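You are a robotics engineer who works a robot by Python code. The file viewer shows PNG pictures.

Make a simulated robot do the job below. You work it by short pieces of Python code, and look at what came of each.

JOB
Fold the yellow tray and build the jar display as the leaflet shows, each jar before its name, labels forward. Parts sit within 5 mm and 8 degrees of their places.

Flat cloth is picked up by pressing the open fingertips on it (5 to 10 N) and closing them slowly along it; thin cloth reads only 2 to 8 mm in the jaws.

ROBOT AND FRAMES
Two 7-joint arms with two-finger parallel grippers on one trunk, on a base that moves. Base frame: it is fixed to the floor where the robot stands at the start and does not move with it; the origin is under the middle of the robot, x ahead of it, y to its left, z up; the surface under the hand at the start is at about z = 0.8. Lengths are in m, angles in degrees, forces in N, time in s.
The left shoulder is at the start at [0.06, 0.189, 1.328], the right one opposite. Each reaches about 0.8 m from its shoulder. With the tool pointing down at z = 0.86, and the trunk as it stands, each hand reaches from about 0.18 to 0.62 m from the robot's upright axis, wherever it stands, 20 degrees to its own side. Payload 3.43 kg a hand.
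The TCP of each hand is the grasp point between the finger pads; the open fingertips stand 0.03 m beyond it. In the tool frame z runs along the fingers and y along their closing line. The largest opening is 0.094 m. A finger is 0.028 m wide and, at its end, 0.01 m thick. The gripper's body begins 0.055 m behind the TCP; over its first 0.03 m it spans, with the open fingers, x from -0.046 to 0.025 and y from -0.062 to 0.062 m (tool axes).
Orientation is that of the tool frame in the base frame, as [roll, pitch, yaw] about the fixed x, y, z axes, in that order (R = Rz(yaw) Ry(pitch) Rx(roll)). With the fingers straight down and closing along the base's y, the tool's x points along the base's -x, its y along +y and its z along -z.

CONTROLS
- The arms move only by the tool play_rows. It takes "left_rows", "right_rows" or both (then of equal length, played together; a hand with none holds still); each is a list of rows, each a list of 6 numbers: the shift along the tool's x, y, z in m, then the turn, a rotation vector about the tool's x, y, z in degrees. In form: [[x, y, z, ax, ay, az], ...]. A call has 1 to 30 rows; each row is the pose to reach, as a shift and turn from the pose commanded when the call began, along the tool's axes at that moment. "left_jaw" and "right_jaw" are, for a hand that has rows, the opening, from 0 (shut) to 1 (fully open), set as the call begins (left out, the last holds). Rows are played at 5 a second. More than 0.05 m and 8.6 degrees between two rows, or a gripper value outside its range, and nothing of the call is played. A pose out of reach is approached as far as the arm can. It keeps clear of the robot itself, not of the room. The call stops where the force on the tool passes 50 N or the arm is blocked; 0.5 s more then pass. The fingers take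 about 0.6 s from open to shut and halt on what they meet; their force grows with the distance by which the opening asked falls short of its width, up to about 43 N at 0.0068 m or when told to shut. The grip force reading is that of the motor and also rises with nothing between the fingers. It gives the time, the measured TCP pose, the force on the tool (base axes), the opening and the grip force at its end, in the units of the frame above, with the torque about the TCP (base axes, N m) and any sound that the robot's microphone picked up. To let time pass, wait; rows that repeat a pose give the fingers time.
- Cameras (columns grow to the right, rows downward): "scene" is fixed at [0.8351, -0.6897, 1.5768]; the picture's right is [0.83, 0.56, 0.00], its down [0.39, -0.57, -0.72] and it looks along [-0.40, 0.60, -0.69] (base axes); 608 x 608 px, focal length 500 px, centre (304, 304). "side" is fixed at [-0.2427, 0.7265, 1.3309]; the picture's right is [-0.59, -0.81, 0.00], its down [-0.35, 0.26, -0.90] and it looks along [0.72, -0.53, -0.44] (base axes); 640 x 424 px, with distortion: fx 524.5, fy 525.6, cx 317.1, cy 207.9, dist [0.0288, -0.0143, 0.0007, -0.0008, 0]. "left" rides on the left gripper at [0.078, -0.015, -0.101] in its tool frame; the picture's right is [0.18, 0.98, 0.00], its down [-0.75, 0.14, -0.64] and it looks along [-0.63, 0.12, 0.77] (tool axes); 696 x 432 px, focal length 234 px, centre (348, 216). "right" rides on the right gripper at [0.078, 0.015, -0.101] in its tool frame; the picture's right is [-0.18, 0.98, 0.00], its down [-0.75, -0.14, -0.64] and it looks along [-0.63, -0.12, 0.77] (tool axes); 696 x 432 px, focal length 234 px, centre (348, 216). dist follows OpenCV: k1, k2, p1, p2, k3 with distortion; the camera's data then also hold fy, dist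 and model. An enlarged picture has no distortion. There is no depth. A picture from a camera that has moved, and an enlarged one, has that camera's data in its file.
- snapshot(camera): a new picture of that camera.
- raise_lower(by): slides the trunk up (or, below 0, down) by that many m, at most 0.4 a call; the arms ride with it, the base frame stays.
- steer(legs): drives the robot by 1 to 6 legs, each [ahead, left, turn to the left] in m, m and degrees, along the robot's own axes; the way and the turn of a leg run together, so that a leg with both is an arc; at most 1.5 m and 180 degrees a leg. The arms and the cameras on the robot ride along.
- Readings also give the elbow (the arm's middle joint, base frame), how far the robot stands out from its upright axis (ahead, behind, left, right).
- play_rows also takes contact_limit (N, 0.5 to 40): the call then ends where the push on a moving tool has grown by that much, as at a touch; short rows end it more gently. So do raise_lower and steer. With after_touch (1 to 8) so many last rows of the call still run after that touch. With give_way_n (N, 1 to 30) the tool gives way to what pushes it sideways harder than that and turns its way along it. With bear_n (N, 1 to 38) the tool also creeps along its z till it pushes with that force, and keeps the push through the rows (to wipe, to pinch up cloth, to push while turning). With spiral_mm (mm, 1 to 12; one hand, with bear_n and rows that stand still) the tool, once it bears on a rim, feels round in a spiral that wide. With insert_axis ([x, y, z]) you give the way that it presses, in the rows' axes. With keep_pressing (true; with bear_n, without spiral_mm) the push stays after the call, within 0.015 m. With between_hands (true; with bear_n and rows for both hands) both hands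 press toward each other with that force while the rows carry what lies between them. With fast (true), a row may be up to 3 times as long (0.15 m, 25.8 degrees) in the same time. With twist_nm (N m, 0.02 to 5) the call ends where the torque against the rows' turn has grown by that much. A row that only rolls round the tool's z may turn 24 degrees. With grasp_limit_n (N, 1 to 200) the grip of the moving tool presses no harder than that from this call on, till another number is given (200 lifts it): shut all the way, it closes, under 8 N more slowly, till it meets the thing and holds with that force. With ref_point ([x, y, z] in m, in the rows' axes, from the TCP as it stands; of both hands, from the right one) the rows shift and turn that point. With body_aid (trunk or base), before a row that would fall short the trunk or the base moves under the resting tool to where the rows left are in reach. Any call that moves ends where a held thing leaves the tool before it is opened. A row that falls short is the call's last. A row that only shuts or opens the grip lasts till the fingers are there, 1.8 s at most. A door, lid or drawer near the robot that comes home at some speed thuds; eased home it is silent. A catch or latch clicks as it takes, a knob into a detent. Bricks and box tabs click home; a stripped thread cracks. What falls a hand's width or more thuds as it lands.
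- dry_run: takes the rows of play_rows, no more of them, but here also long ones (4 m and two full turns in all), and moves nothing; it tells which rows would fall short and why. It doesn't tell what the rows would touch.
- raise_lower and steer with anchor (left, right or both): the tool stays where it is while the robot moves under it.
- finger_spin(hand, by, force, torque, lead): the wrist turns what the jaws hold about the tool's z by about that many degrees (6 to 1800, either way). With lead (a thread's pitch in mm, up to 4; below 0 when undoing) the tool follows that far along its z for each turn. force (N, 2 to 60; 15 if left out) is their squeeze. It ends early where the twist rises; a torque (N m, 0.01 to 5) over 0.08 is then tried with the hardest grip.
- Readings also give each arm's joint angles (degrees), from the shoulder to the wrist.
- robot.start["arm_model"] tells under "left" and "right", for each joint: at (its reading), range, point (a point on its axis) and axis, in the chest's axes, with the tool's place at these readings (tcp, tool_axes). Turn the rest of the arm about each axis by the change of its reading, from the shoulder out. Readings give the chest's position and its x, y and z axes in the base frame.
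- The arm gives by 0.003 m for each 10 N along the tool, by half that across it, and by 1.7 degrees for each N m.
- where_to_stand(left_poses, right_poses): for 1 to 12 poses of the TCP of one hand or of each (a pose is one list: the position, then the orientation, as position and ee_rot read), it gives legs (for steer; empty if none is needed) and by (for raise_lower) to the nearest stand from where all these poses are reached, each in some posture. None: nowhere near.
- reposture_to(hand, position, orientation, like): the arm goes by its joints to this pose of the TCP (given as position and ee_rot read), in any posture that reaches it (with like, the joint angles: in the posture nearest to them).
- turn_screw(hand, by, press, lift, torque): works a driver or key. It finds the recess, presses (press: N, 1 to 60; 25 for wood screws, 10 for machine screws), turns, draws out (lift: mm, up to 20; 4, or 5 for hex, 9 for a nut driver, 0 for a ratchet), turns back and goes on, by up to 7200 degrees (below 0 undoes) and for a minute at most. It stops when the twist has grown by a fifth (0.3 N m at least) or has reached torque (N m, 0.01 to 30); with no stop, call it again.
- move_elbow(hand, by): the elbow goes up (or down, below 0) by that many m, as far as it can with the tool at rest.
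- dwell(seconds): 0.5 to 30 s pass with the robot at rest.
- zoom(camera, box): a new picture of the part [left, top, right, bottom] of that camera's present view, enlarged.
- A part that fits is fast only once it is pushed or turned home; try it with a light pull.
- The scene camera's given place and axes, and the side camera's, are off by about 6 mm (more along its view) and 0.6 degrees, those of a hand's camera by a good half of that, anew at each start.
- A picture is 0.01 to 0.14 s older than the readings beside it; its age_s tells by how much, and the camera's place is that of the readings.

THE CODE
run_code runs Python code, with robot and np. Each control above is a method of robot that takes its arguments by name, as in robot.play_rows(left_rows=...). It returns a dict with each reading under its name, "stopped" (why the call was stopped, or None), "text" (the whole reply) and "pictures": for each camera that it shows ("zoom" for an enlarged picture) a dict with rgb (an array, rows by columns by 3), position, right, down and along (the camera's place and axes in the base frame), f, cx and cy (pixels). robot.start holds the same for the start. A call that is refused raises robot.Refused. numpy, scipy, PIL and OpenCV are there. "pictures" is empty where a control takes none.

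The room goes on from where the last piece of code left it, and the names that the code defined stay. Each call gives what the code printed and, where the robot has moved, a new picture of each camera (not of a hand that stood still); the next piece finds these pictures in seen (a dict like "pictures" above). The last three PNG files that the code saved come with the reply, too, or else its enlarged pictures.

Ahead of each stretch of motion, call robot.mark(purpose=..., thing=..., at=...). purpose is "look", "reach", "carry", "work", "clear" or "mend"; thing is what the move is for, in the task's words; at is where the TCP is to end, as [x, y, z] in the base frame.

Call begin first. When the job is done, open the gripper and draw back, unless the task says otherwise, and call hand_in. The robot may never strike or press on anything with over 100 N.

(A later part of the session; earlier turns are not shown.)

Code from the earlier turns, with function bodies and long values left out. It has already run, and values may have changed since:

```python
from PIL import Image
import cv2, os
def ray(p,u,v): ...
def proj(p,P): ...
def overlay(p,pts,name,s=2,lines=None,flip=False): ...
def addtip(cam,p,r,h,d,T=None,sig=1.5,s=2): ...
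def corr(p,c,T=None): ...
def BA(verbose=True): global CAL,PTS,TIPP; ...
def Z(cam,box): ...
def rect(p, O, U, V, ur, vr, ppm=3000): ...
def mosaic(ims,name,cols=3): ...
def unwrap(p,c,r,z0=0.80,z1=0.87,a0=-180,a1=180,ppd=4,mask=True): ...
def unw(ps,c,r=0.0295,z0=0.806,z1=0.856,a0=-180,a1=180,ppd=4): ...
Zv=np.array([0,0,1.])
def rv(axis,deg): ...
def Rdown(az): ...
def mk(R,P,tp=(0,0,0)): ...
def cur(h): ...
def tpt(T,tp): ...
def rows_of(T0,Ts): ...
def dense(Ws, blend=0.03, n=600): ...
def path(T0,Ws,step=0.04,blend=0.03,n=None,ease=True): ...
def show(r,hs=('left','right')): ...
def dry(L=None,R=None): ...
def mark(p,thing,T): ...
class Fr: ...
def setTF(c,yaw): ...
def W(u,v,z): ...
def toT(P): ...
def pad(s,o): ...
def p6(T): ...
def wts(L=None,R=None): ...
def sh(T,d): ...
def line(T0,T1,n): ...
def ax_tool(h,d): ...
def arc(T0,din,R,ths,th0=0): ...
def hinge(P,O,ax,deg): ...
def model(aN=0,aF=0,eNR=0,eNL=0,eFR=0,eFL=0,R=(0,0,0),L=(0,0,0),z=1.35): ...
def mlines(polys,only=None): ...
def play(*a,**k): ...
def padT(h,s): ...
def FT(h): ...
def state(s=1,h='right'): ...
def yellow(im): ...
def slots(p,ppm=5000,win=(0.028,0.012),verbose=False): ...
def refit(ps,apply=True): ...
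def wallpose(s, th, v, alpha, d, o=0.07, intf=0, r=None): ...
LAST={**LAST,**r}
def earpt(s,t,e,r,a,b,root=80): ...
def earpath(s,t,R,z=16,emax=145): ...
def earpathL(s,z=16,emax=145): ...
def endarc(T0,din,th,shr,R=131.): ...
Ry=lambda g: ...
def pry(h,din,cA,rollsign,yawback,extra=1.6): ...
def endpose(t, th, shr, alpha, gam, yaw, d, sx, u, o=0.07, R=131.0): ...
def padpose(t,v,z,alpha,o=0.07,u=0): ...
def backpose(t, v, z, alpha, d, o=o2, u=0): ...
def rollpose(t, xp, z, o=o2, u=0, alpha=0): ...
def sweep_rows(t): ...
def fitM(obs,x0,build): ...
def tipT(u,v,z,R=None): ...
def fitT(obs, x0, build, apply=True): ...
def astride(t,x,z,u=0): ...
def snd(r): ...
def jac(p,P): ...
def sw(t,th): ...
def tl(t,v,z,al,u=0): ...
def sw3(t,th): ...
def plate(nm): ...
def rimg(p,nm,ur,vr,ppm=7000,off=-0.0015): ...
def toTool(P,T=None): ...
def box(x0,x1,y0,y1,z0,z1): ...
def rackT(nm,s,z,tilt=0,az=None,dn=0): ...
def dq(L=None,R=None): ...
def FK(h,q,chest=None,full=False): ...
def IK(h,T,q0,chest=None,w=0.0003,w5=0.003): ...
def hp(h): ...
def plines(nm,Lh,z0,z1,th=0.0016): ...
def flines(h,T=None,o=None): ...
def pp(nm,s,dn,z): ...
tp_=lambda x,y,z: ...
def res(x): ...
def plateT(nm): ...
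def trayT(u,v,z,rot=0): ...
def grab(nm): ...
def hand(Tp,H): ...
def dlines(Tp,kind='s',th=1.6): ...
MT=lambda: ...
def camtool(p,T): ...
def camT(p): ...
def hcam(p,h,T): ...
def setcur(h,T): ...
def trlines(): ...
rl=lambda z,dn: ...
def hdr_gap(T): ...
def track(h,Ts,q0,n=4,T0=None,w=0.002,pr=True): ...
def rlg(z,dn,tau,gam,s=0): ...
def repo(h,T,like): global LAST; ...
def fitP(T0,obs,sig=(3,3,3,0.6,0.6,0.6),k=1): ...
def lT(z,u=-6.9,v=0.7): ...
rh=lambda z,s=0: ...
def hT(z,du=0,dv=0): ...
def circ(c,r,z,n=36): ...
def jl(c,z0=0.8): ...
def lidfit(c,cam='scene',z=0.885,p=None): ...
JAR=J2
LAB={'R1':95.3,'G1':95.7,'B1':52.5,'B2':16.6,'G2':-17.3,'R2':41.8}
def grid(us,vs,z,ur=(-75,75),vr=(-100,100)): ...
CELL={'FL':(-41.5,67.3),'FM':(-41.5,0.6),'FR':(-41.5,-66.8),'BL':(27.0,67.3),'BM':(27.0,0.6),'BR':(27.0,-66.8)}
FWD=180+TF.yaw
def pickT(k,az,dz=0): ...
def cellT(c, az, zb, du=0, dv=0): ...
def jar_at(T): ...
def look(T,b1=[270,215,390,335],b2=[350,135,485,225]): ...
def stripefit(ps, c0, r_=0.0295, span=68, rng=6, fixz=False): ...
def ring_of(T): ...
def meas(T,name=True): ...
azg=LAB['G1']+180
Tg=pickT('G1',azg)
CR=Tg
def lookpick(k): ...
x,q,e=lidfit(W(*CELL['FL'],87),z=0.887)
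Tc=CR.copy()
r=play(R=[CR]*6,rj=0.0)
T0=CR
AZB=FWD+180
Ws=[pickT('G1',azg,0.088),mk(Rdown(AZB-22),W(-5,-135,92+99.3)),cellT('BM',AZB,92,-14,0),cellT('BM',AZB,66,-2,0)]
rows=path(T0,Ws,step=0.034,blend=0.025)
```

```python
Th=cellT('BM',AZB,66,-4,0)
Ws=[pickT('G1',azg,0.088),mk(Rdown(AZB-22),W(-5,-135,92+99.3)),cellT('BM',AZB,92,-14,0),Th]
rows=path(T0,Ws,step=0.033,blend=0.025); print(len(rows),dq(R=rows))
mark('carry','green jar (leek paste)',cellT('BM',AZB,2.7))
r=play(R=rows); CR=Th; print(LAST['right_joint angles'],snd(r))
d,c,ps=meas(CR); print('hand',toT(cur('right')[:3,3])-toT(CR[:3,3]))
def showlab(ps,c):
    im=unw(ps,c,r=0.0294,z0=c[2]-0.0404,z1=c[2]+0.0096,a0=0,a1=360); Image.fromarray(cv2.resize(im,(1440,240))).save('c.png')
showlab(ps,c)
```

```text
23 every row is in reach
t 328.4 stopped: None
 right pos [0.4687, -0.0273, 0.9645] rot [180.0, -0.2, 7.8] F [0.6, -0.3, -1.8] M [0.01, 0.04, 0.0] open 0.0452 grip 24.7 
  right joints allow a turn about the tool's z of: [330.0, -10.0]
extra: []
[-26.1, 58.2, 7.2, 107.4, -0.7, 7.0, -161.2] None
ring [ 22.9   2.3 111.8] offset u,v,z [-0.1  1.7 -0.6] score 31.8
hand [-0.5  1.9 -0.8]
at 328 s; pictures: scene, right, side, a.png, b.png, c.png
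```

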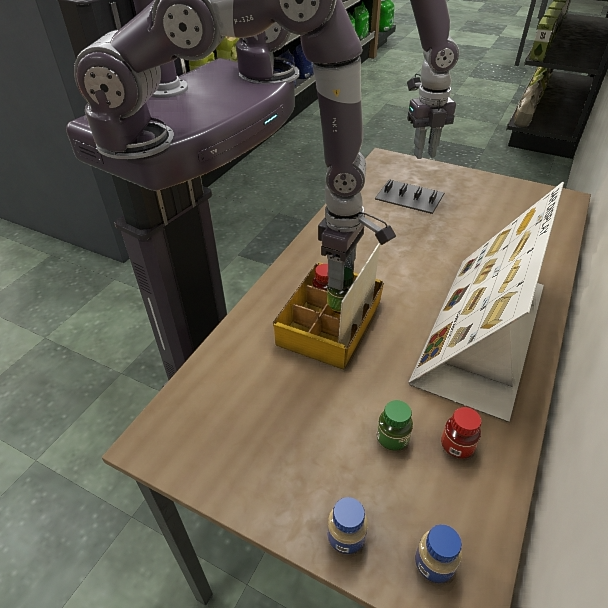

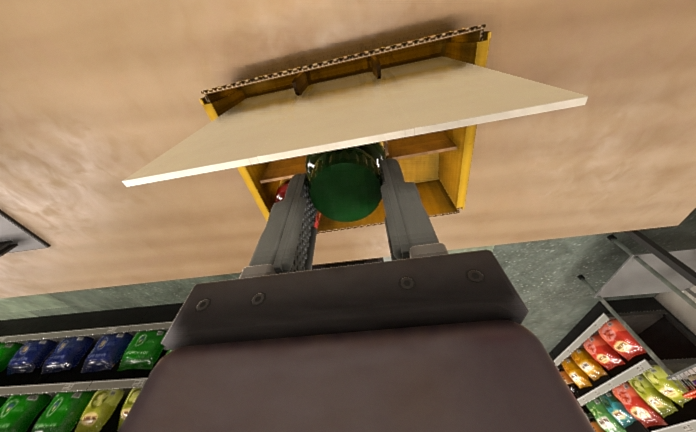

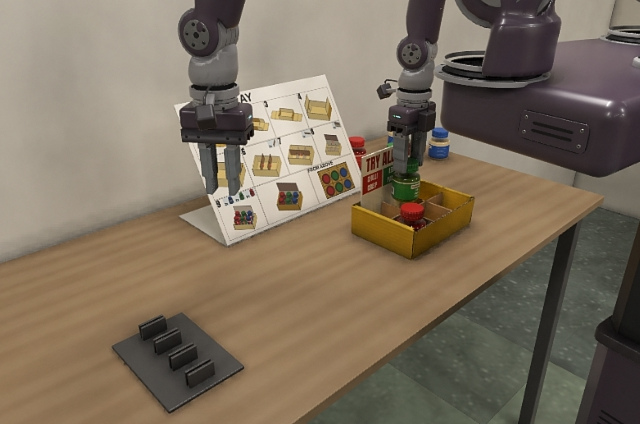

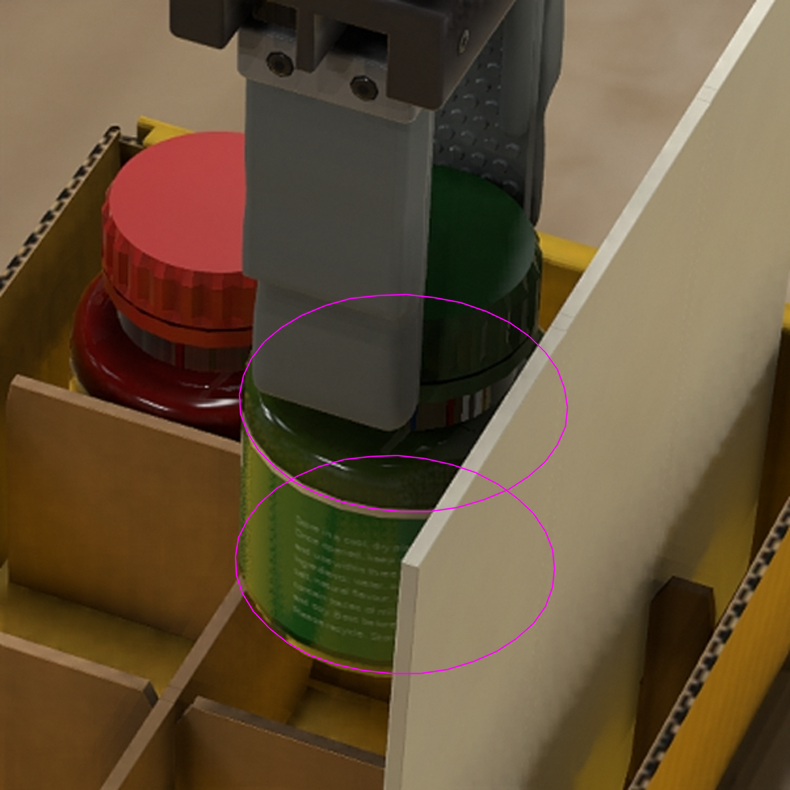

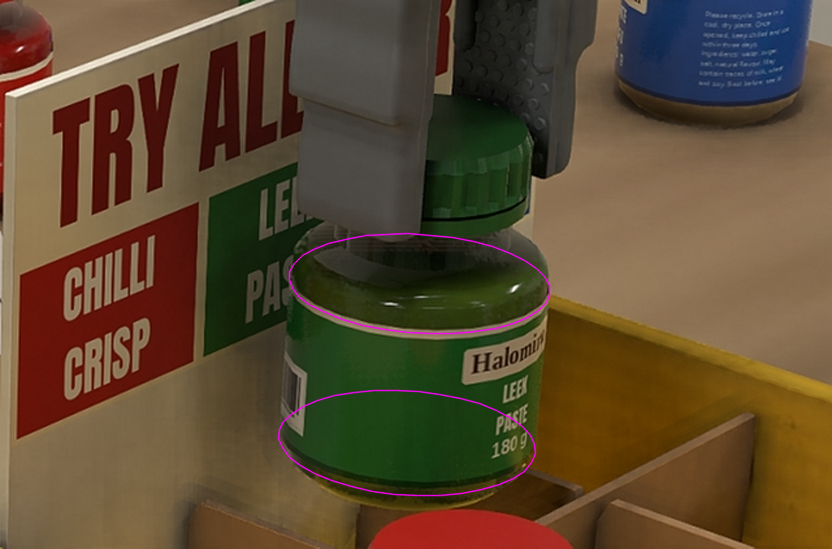

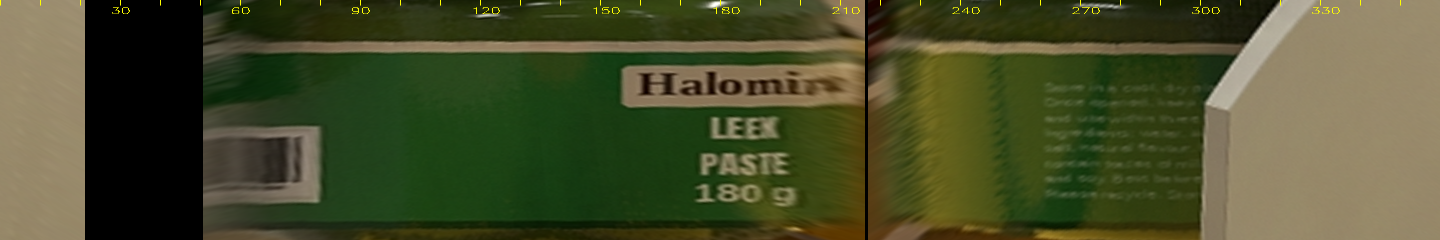

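```python
setcur('right',CR); du,dv=-0.2,-1.7; az=AZB+1.2
zs=[64,61,58,54,45,35,25,15,9,5,2,0,-1]
r=play(R=[cellT('BM',az,z,du,dv) for z in zs],contact_limit=5); print(snd(r))
print(toT(cur('right')[:3,3])-toT(cellT('BM',az,2.7)[:3,3]))
p1,p2=look(cellT('BM',az,2.7),[270,235,390,355],[350,140,485,230])
```

```text
t 332.2 stopped: stopped in row 13 (right hand): the force on the tool changed by as much as was asked; the commanded pose now lies on the row's line, as far along as the tool got
 right pos [0.4731, -0.0303, 0.9028] rot [179.8, 0.0, 9.2] F [-0.8, -1.5, -0.3] M [-0.05, 0.02, 0.01] open 0.0452 grip 25.1 
  right joints allow a turn about the tool's z of: [330.0, -10.0] | stopped in row 13 (right hand): the force on the tool changed by as much as was asked; the commanded pose now lies on the row's line, as far along as the tool got
extra: ["stopped in row 13 (right hand): the force on the tool changed by as much as was asked; the commanded pose now lies on the row's line, as far along as the tool got"]
None
[-0.6 -1.7  0.8]
at 332 s; pictures: scene, right, side, a.png, b.png
```

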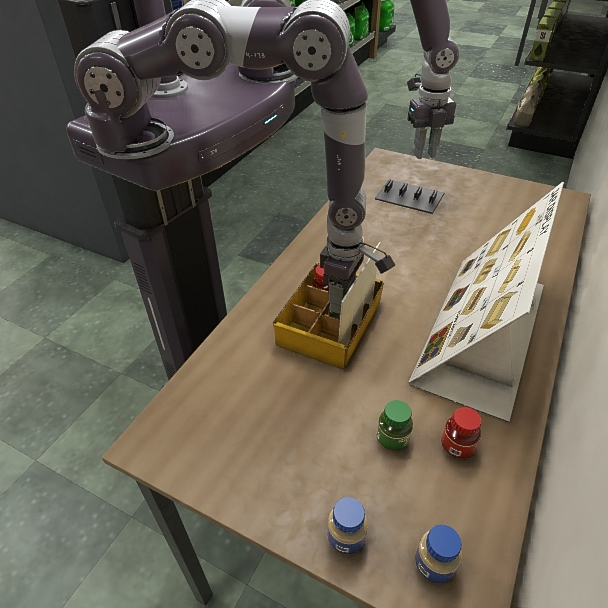

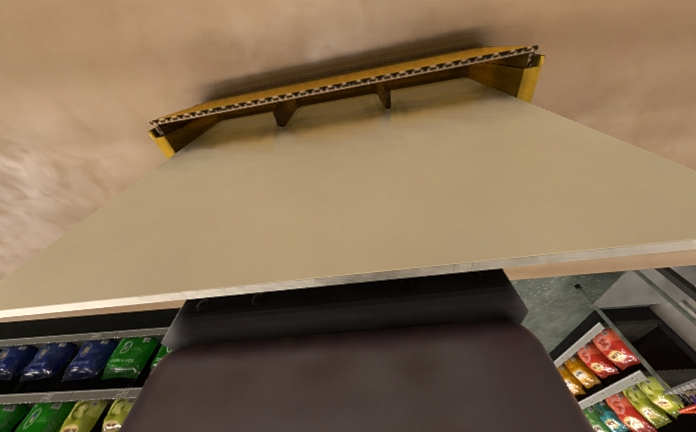

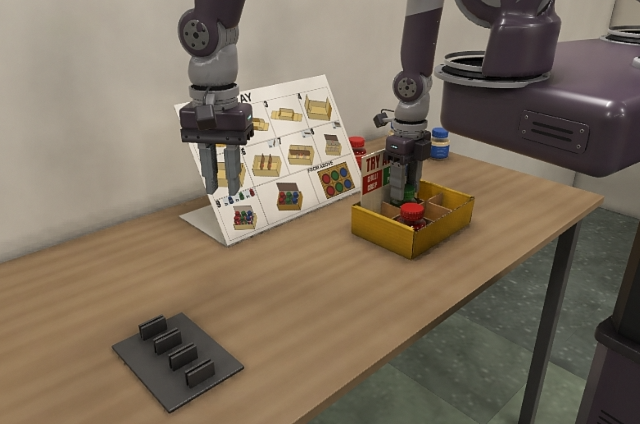

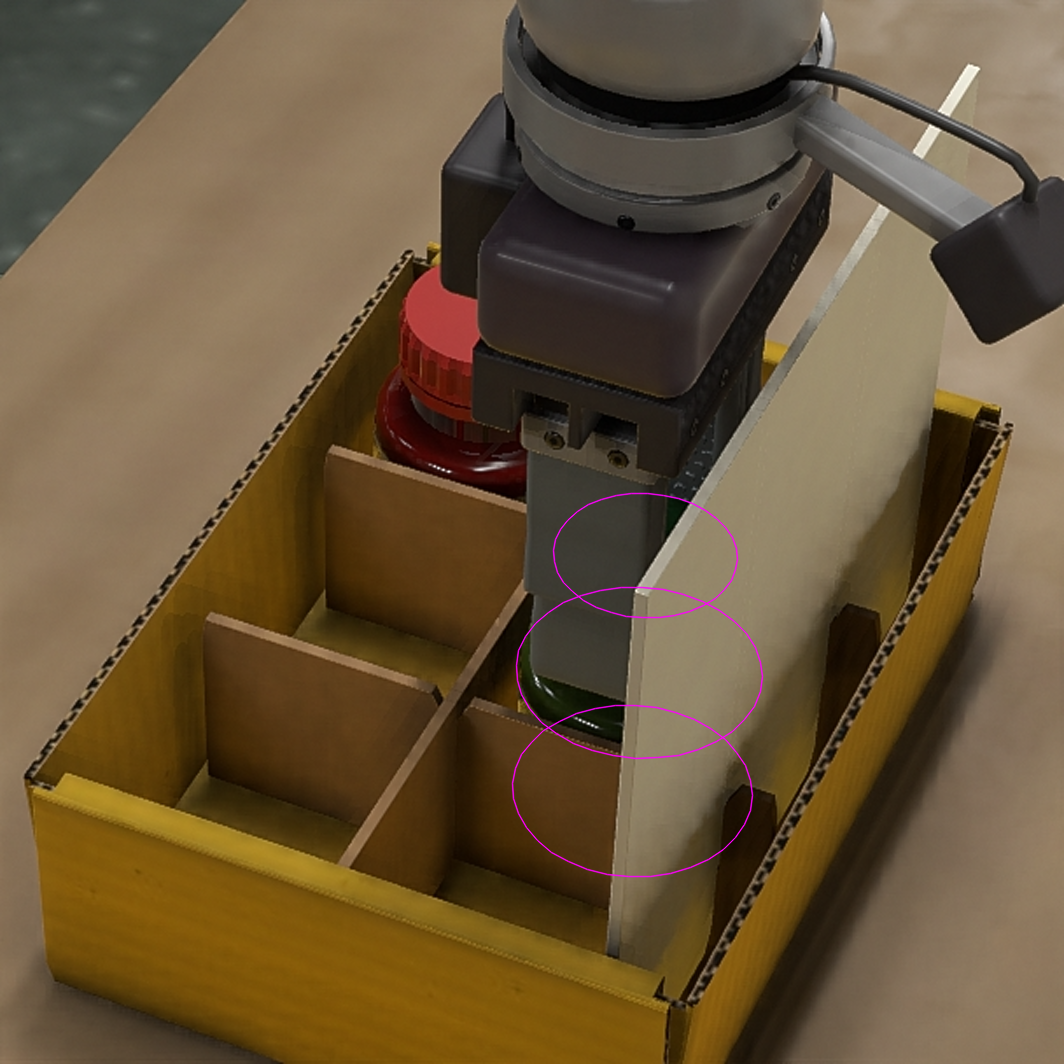

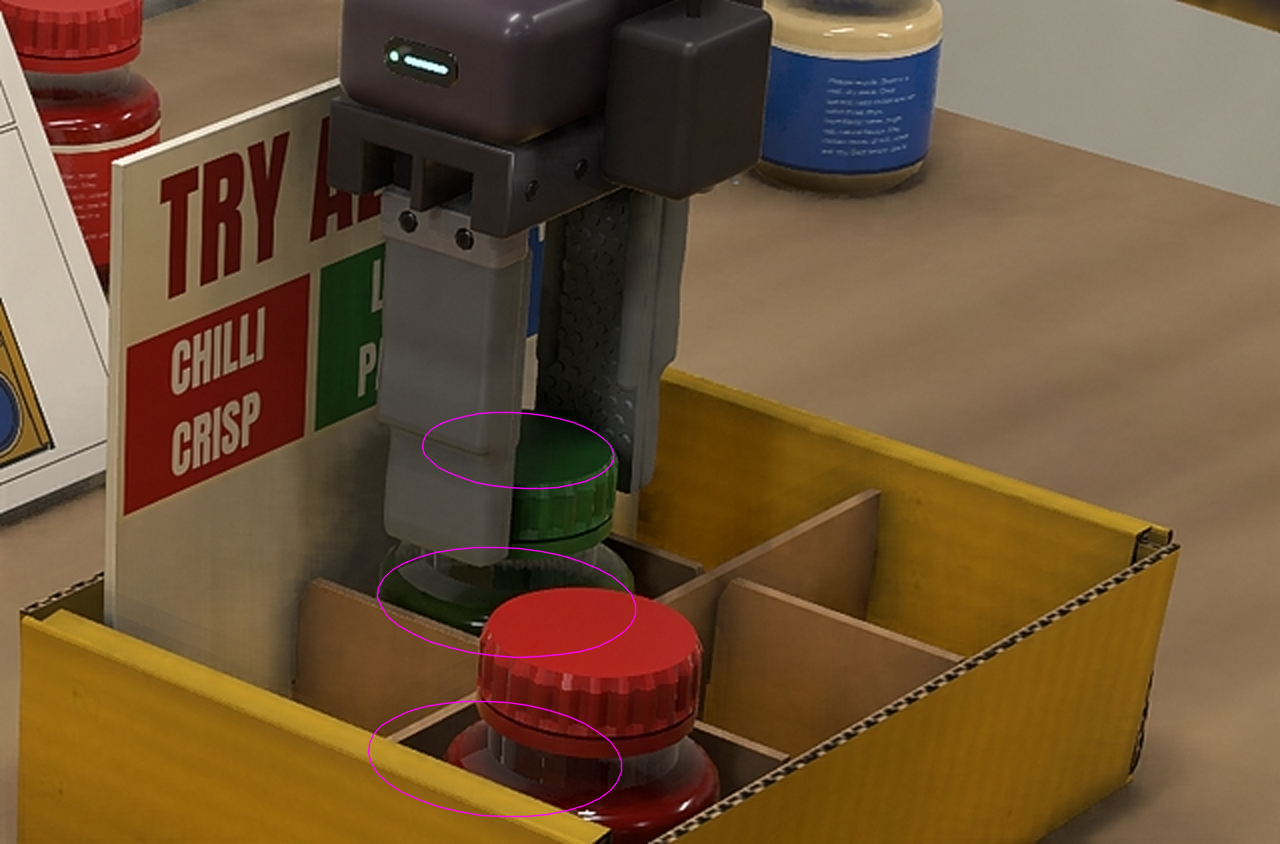

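```python
PK={'B1':LAB['B1']+180,'R2':LAB['R2']+180,'G2':LAB['G2']+360,'B2':LAB['B2']+180}
PL={'B1':('BR',AZB),'R2':('BL',AZB),'G2':('FM',FWD),'B2':('FR',AZB)}
Ps=[pickT('B1',PK['B1']),pickT('R2',PK['R2']),pickT('R2',PK['R2'],0.11),pickT('G2',PK['G2']),pickT('B2',PK['B2']),pickT('B2',PK['B2'],0.11),
    cellT('BR',AZB,2),cellT('BL',AZB,2),cellT('FM',FWD,2),cellT('FM',FWD,105),cellT('FR',AZB,2),cellT('FR',AZB,105)]
w=wts(R=Ps); print({k:v for k,v in w.items() if k not in('text','pictures')})
def baseT(x,y,h): return mk(rv(Zv,h),[x,y,0])
B0=baseT(*LAST['robot x, y, heading'])
def tryb(x,y,h,Ts):
    M=B0@np.linalg.inv(baseT(x,y,h)); out=[]
    for T in Ts:
        t=robot.dry_run(right_rows=rows_of(cur('right'),[M@T]))['text'].split('\n')[0]
        out.append('ok' if t.startswith('every') else t[:170])
    return out
for b in [(0.194,-0.116,30),(0.19,-0.16,30)]:
    print(b); 
    for i,t in enumerate(tryb(*b,Ps)): print('  ',i,t)
```

```text
legs: [[0.15, -0.225, 0.0], [0.0, 0.0, 30.0]]
by: 0.0
{'stopped': None, 'legs': [[0.15, -0.225, 0.0], [0.0, 0.0, 30.0]], 'by': 0.0}
(0.194, -0.116, 30)
   0 ok
   1 ok
   2 ok
   3 ok
   4 right hand would fall short: row 1 (row 1: the arm can't take that pose from this posture; short by 0.295 m and 90.0 degrees; another posture of the arm reaches the last 
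   5 right hand would fall short: row 1 (row 1: joint 7 at its end (1 is at the shoulder); short by 0.361 m and 107.0 degrees; another posture of the arm reaches the last pose
   6 ok
   7 ok
   8 ok
   9 right hand would fall short: row 1 (row 1: the arm would meet the robot's body; short by 0.011 m and 9.0 degrees; the last pose is in reach with the trunk moved by 0.05 m
   10 ok
   11 ok
(0.19, -0.16, 30)
   0 ok
   1 ok
   2 ok
   3 ok
   4 right hand would fall short: row 1 (row 1: joint 7 at its end (1 is at the shoulder); short by 0.322 m and 105.0 degrees; another posture of the arm reaches the last pose
   5 right hand would fall short: row 1 (row 1: joint 7 at its end (1 is at the shoulder); short by 0.398 m and 127.0 degrees; another posture of the arm reaches the last pose
   6 ok
   7 ok
   8 ok
   9 ok
   10 ok
   11 ok
at 332 s; pictures: scene, side
```

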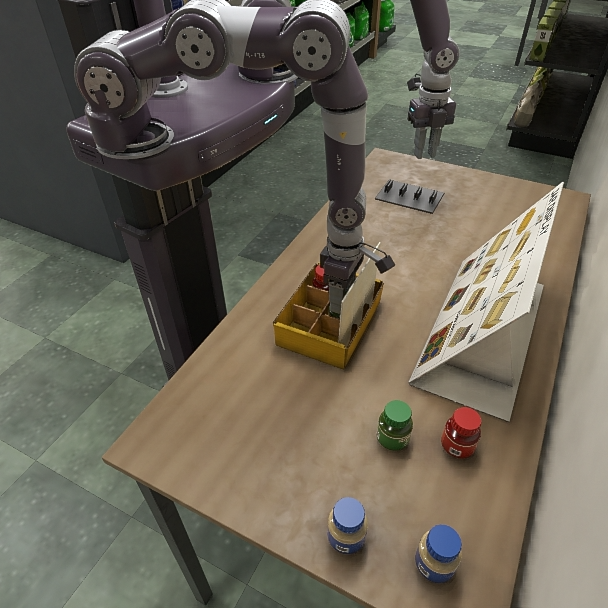

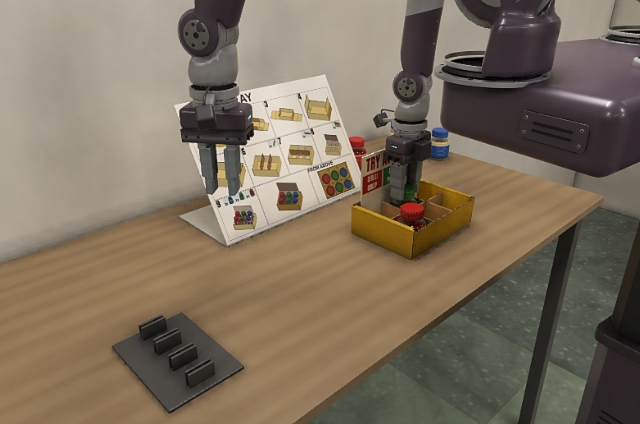

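```python
ps=hp('scene'); pd=hp('side')
def vline(x,y,z0=0.3,z1=1.1): return [(np.array([x,y,z0]),np.array([x,y,z1]))]
def hbox(x0,x1,y0,y1,z): 
    P=[np.array(p+[z]) for p in([x0,y0],[x1,y0],[x1,y1],[x0,y1])]; return [(P[i],P[(i+1)%4]) for i in range(4)]
for (u1,v1),(u2,v2) in [((221,310),(612,320))]:
    o1,d1=ray(ps,u1,v1); o2,d2=ray(pd,u2,v2)
    t=np.linalg.solve(np.c_[d1[:2],-d2[:2]],(o2-o1)[:2]); print(o1+t[0]*d1,o2+t[1]*d2)
a=Z('scene',[60,120,300,400]); b=Z('side',[480,160,640,424])
L=hbox(-0.1,0.081,-0.08,0.08,0.8)+vline(0.081,0)
overlay(a,None,'a.png',1.5,L); overlay(b,None,'b.png',2,L)
```

```text
[-0.0177  0.0807  0.4998] [-0.0177  0.0807  0.9002]
at 332 s; pictures: a.png, b.png
```

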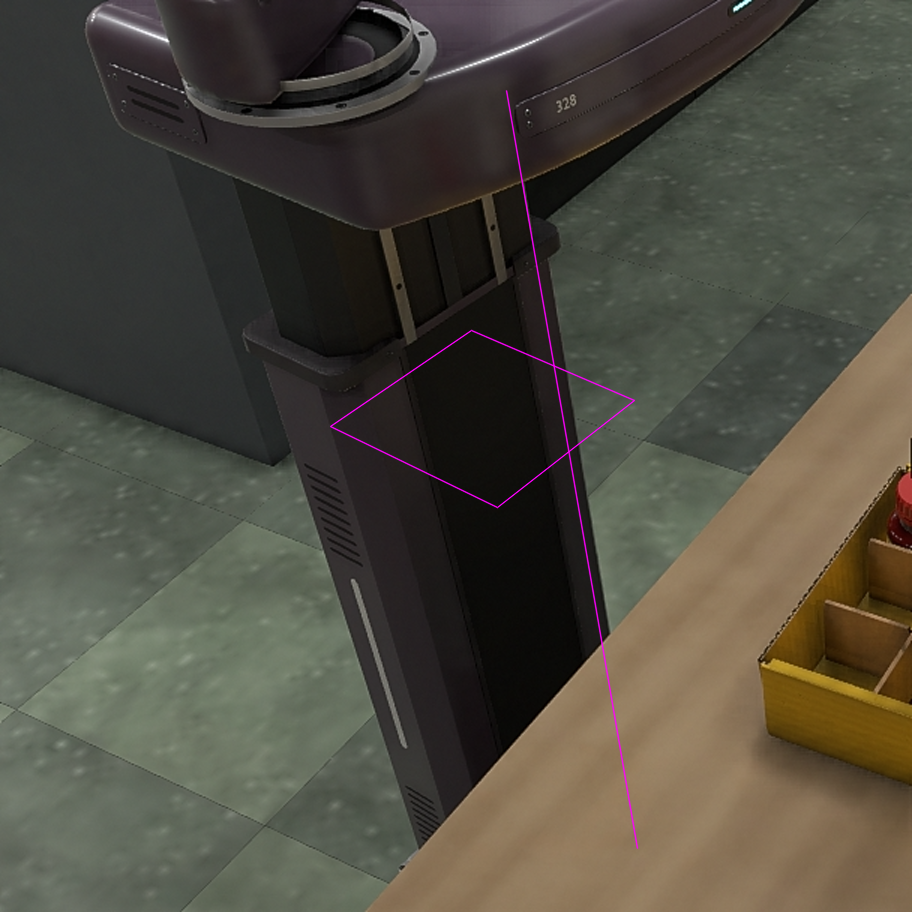

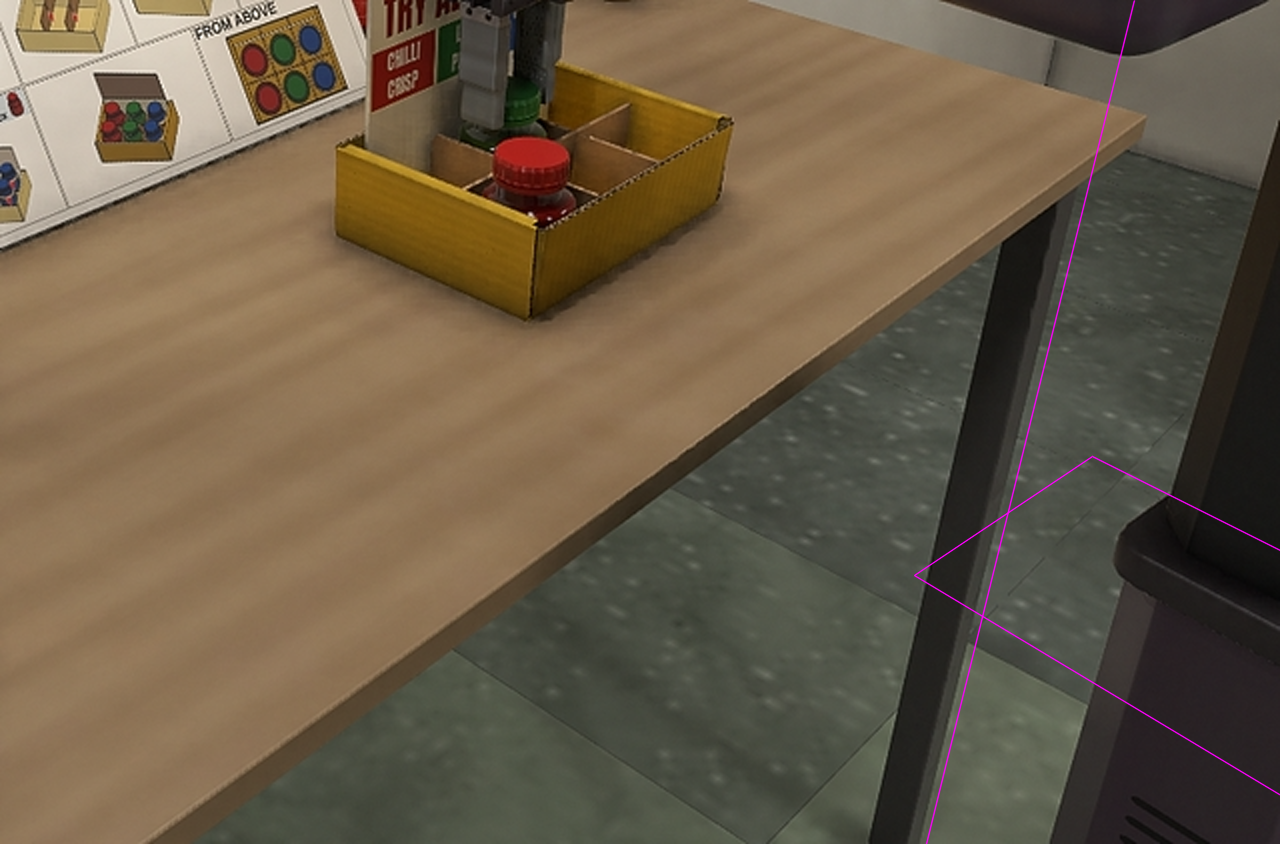

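```python
T0=cellT('BM',AZB+1.2,3.2,-0.5,-1.0); setcur('right',T0)
NB=(0.195,-0.17,30.0); M=B0@np.linalg.inv(baseT(*NB))
Tend=M@pickT('B1',PK['B1'],0.075); print(Tend[:3,3])
mark('clear','green jar (leek paste)',mk(T0[:3,:3],T0[:3,3]+[0,0,0.07]))
r=play(R=[T0],rj=0.062); setcur('right',T0)
Ws=[mk(T0[:3,:3],T0[:3,3]+[-0.004,0,0.072]),mk(Rdown(348),W(-8,-60,178)),mk(Rdown(275),[0.445,-0.28,0.977]),Tend]
rows=path(T0,Ws,step=0.038,blend=0.025); print(len(rows),dq(R=rows))
print(np.round([list(toT(t[:3,3]))+[np.degrees(np.arctan2(t[1,0],t[0,0]))] for t in rows],0))
print(np.abs(np.diff([np.degrees(np.arctan2(t[1,0],t[0,0])) for t in rows])).round(1))
```

```text
[ 0.4088 -0.4655  0.9743]
t 332.8 stopped: None
 right pos [0.4732, -0.0298, 0.903] rot [179.8, 0.0, 9.2] F [0.0, 0.6, 0.5] M [0.0, 0.02, -0.03] open 0.0623 grip 0.1 
  right joints allow a turn about the tool's z of: [330.0, -10.0]
30 every row is in reach
[[  26.   -0.  117.    9.]
 [  24.   -0.  147.    9.]
 [  20.   -6.  172.    8.]
 [  11.  -22.  176.    2.]
 [   2.  -40.  177.   -5.]
 [  -6.  -58.  178.  -11.]
 [ -10.  -74.  178.  -18.]
 [ -13.  -90.  178.  -24.]
 [ -15. -106.  178.  -30.]
 [ -18. -122.  178.  -37.]
 [ -20. -138.  178.  -43.]
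 [ -23. -154.  178.  -49.]
 [ -26. -170.  177.  -56.]
 [ -28. -186.  177.  -62.]
 [ -31. -203.  177.  -69.]
 [ -33. -218.  177.  -75.]
 [ -36. -235.  177.  -81.]
 [ -40. -250.  177.  -88.]
 [ -45. -266.  177.  -94.]
 [ -50. -282.  176. -100.]
 [ -56. -298.  176. -107.]
 [ -61. -313.  176. -113.]
 [ -67. -329.  176. -119.]
 [ -72. -344.  176. -126.]
 [ -78. -360.  175. -132.]
 [ -83. -376.  175. -138.]
 [ -89. -391.  175. -145.]
 [ -94. -407.  174. -151.]
 [ -98. -418.  174. -156.]
 [-100. -423.  174. -158.]]
[0.  1.6 6.4 6.4 6.4 6.3 6.4 6.4 6.4 6.4 6.4 6.4 6.4 6.4 6.3 6.4 6.4 6.4 6.4 6.4 6.4 6.4 6.4 6.3 6.4 6.4 6.4 4.5 1.9]
at 333 s; pictures: scene, right, side
```

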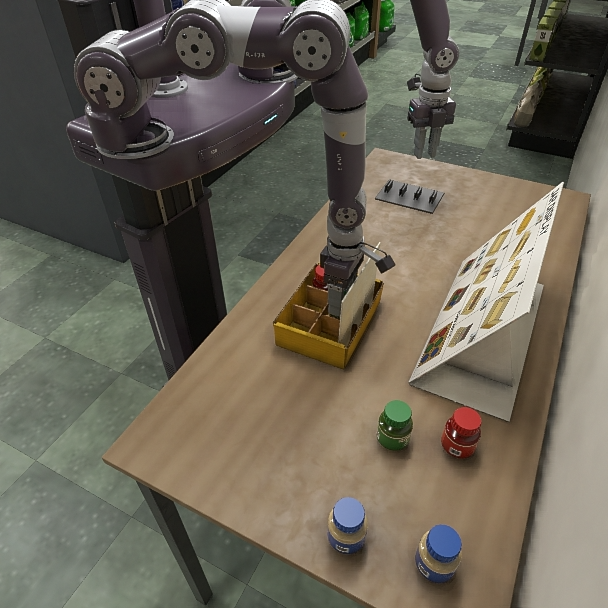

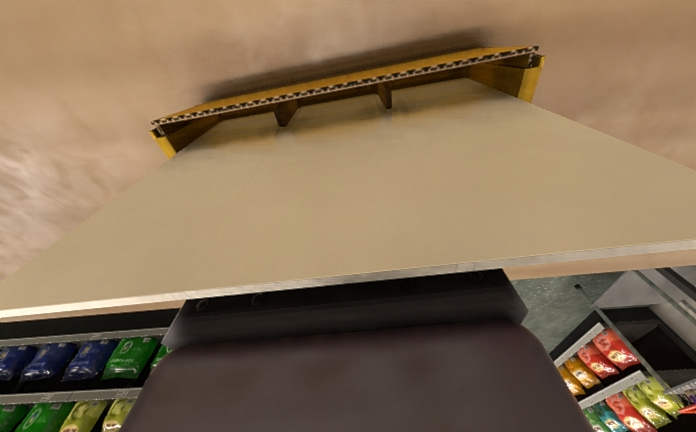

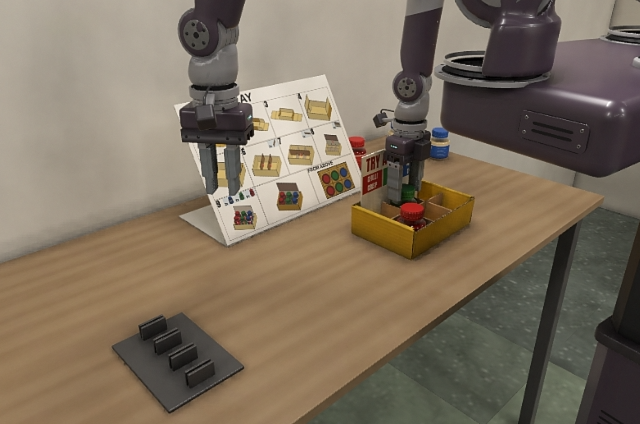

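```python
mark('reach','blue jar (white tofu)',pickT('B1',PK['B1']))
r=play(R=rows,rj=0.072); CR=Tend; print(LAST['right_joint angles'],snd(r),(cur('right')[:3,3]-CR[:3,3]).round(4))
if r['stopped'] is None:
    x0,y0,h0=LAST['robot x, y, heading']; B0=baseT(x0,y0,h0)
    th=NB[2]-h0; d=rv(Zv,-h0-th/2)@np.array([NB[0]-x0,NB[1]-y0,0])*(np.radians(th/2)/np.sin(np.radians(th/2)))
    print(d,th)
    r=robot.steer(legs=[[float(d[0]),float(d[1]),float(th)]]); LAST={**LAST,**r}; print(r['text'])
```

```text
t 339.3 stopped: None
 right pos [0.4085, -0.4662, 0.9745] rot [-179.7, 0.1, -157.6] F [-1.0, 0.3, -0.2] M [-0.03, -0.02, 0.01] open 0.0722 grip 0.0 
  right joints allow a turn about the tool's z of: [240.0, -100.0]
extra: []
[46.1, 57.4, 7.8, 102.6, 0.2, 11.8, -68.8] None [-0.0003 -0.0007  0.0002]
[ 0.0673 -0.1934  0.    ] 30.1
t: 341.6
left_position: [0.3053, 0.3633, 1.0379]
left_ee_rot: [179.7, 0.1, 164.9]
left_wrist_force: [-0.5, 0.0, 0.4]
left_ft_torque: [0.02, 0.04, 0.0]
left_opening: 0.024
left_finger_force: 0.0
left_joint angles: [35.8, 23.7, 48.6, 83.8, 0.3, 23.6, -81.0]
left_elbow: [0.246, 0.2335, 1.4759]
right_position: [0.7112, -0.4054, 0.9735]
right_ee_rot: [-179.8, 0.1, -127.6]
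right_wrist_force: [0.3, -0.6, 0.2]
right_ft_torque: [0.0, 0.01, -0.01]
right_opening: 0.0722
right_finger_force: 0.0
right_joint angles: [46.1, 57.3, 7.8, 102.6, 0.3, 11.9, -68.8]
right_elbow: [0.6228, -0.3809, 1.4354]
trunk travel left (down, up): [-0.888, 0.102]
robot x, y, heading: [0.1965, -0.1645, 30.0]
stands out: [0.414, 0.253, 0.469, 0.521]
chest position: [0.1975, -0.1649, 1.3152]
chest axes: [[0.8671, 0.4981, -0.0018], [-0.4981, 0.8671, 0.001], [0.002, 0.0, 1.0]]
at 342 s; pictures: scene, right, left, side
```

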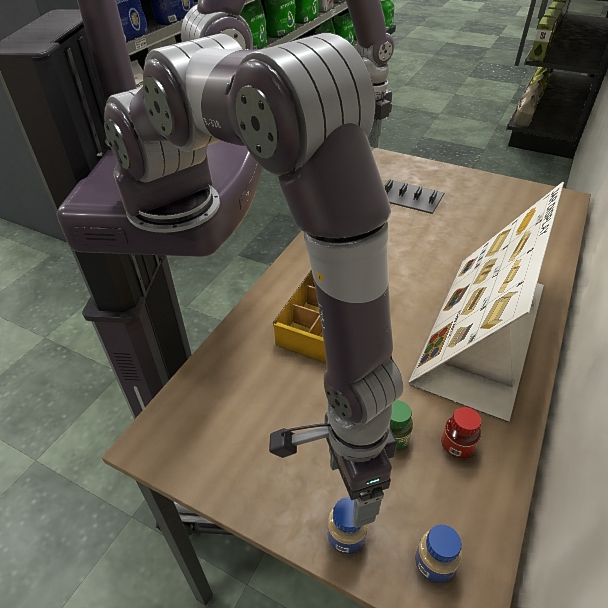

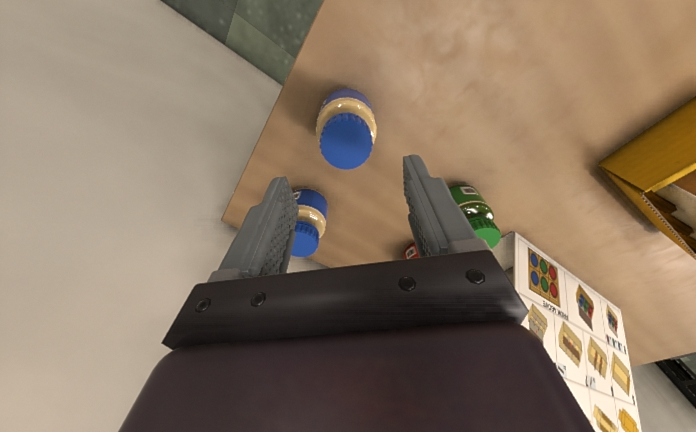

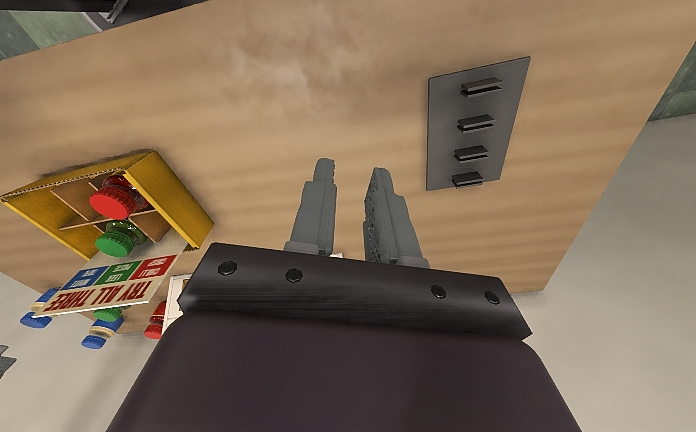

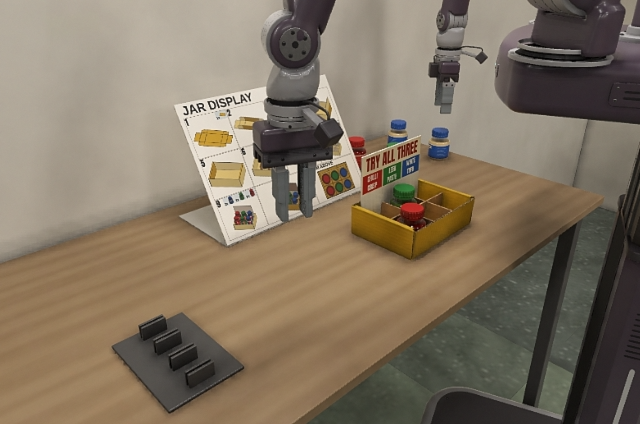

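```python
B1b=baseT(*LAST['robot x, y, heading']); Tm=B1b@np.linalg.inv(B0)@Tend; print(Tm[:3,3],cur('right')[:3,3])
a=Z('scene',[310,470,400,560]); b=Z('side',[400,70,490,165])
overlay(a,None,'a.png',1.5,flines('right')+jl(JAR['B1'])); overlay(b,None,'b.png',2,flines('right')+jl(JAR['B1']))
pr=Z('right',[280,70,420,200]); overlay(pr,None,'c.png',1.3,jl(JAR['B1'],0.7993))
```

```text
[ 0.712  -0.401   0.9743] [ 0.7112 -0.4054  0.9735]
at 342 s; pictures: a.png, b.png, c.png
```

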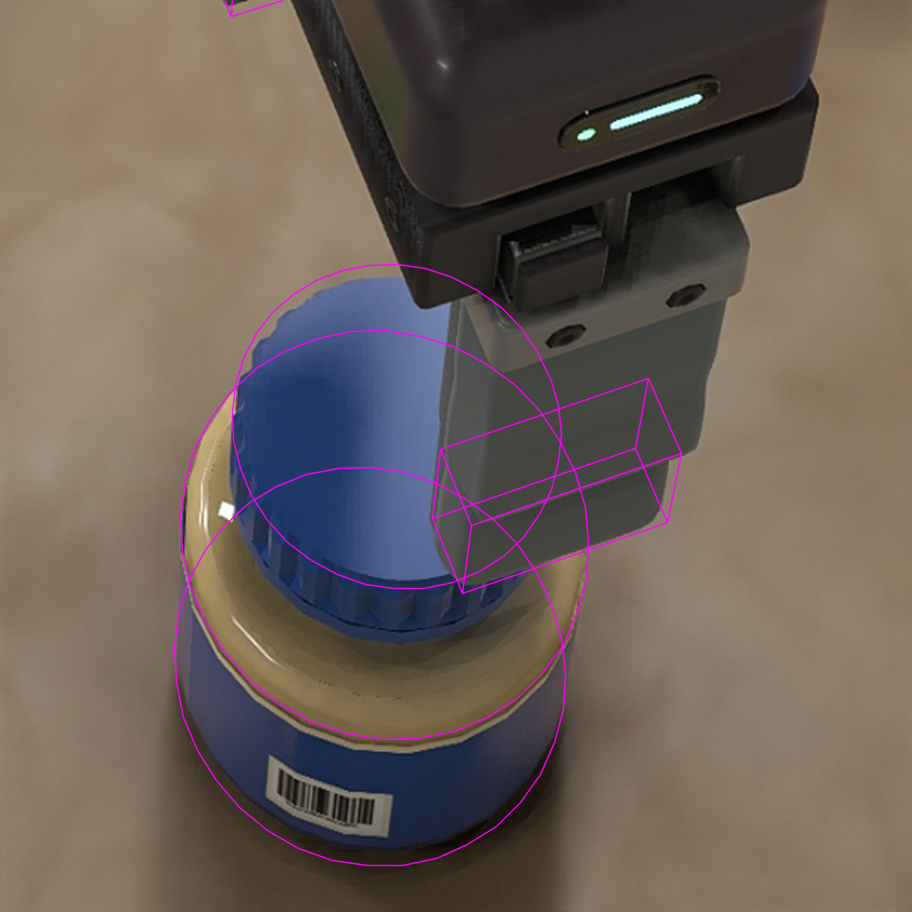

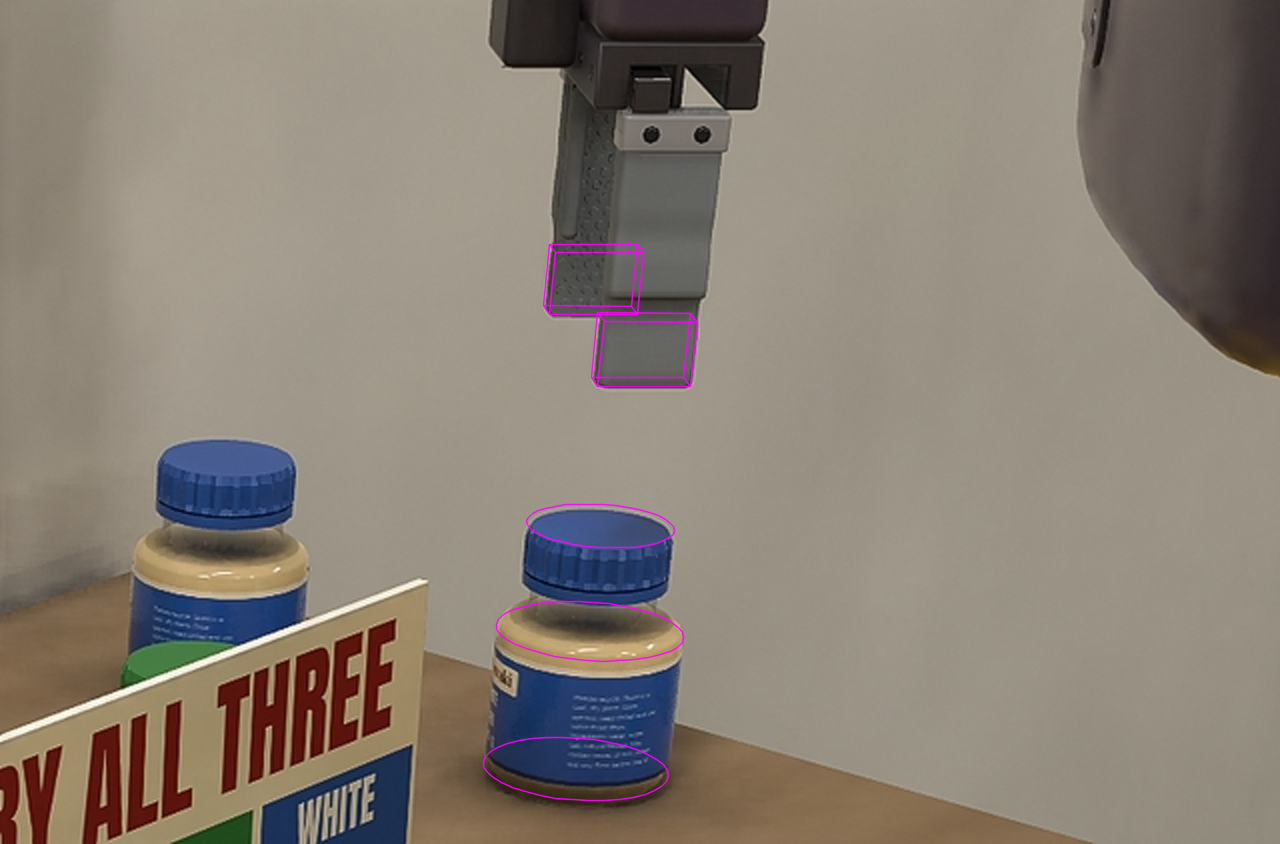

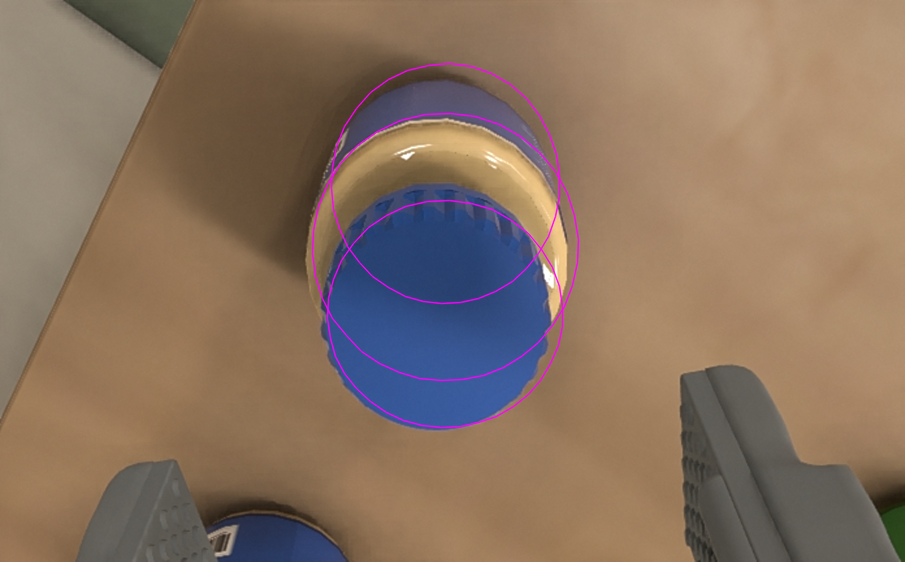

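```python
T0=mk(Rdown(232.4),[0.7107,-0.4043,0.974]); setcur('right',T0)
Tg=pickT('B1',PK['B1']); mark('reach','blue jar (white tofu)',Tg)
r=play(R=path(T0,[Tg],n=6)); CR=Tg; print(LAST['right_joint angles'],snd(r),(cur('right')[:3,3]-CR[:3,3]).round(4))
p1,pr=lookpick('B1')
```

```text
t 343.7 stopped: None
 right pos [0.7111, -0.4078, 0.8994] rot [-179.7, 0.1, -127.6] F [-0.5, 0.5, 0.5] M [0.02, 0.01, -0.04] open 0.0722 grip 0.1 
  right joints allow a turn about the tool's z of: [240.0, -100.0]
extra: []
[46.3, 69.4, 9.5, 92.6, 0.5, 8.1, -69.2] None [ 0.0006 -0.0013  0.0001]
at 344 s; pictures: scene, right, side, a.png, b.png
```

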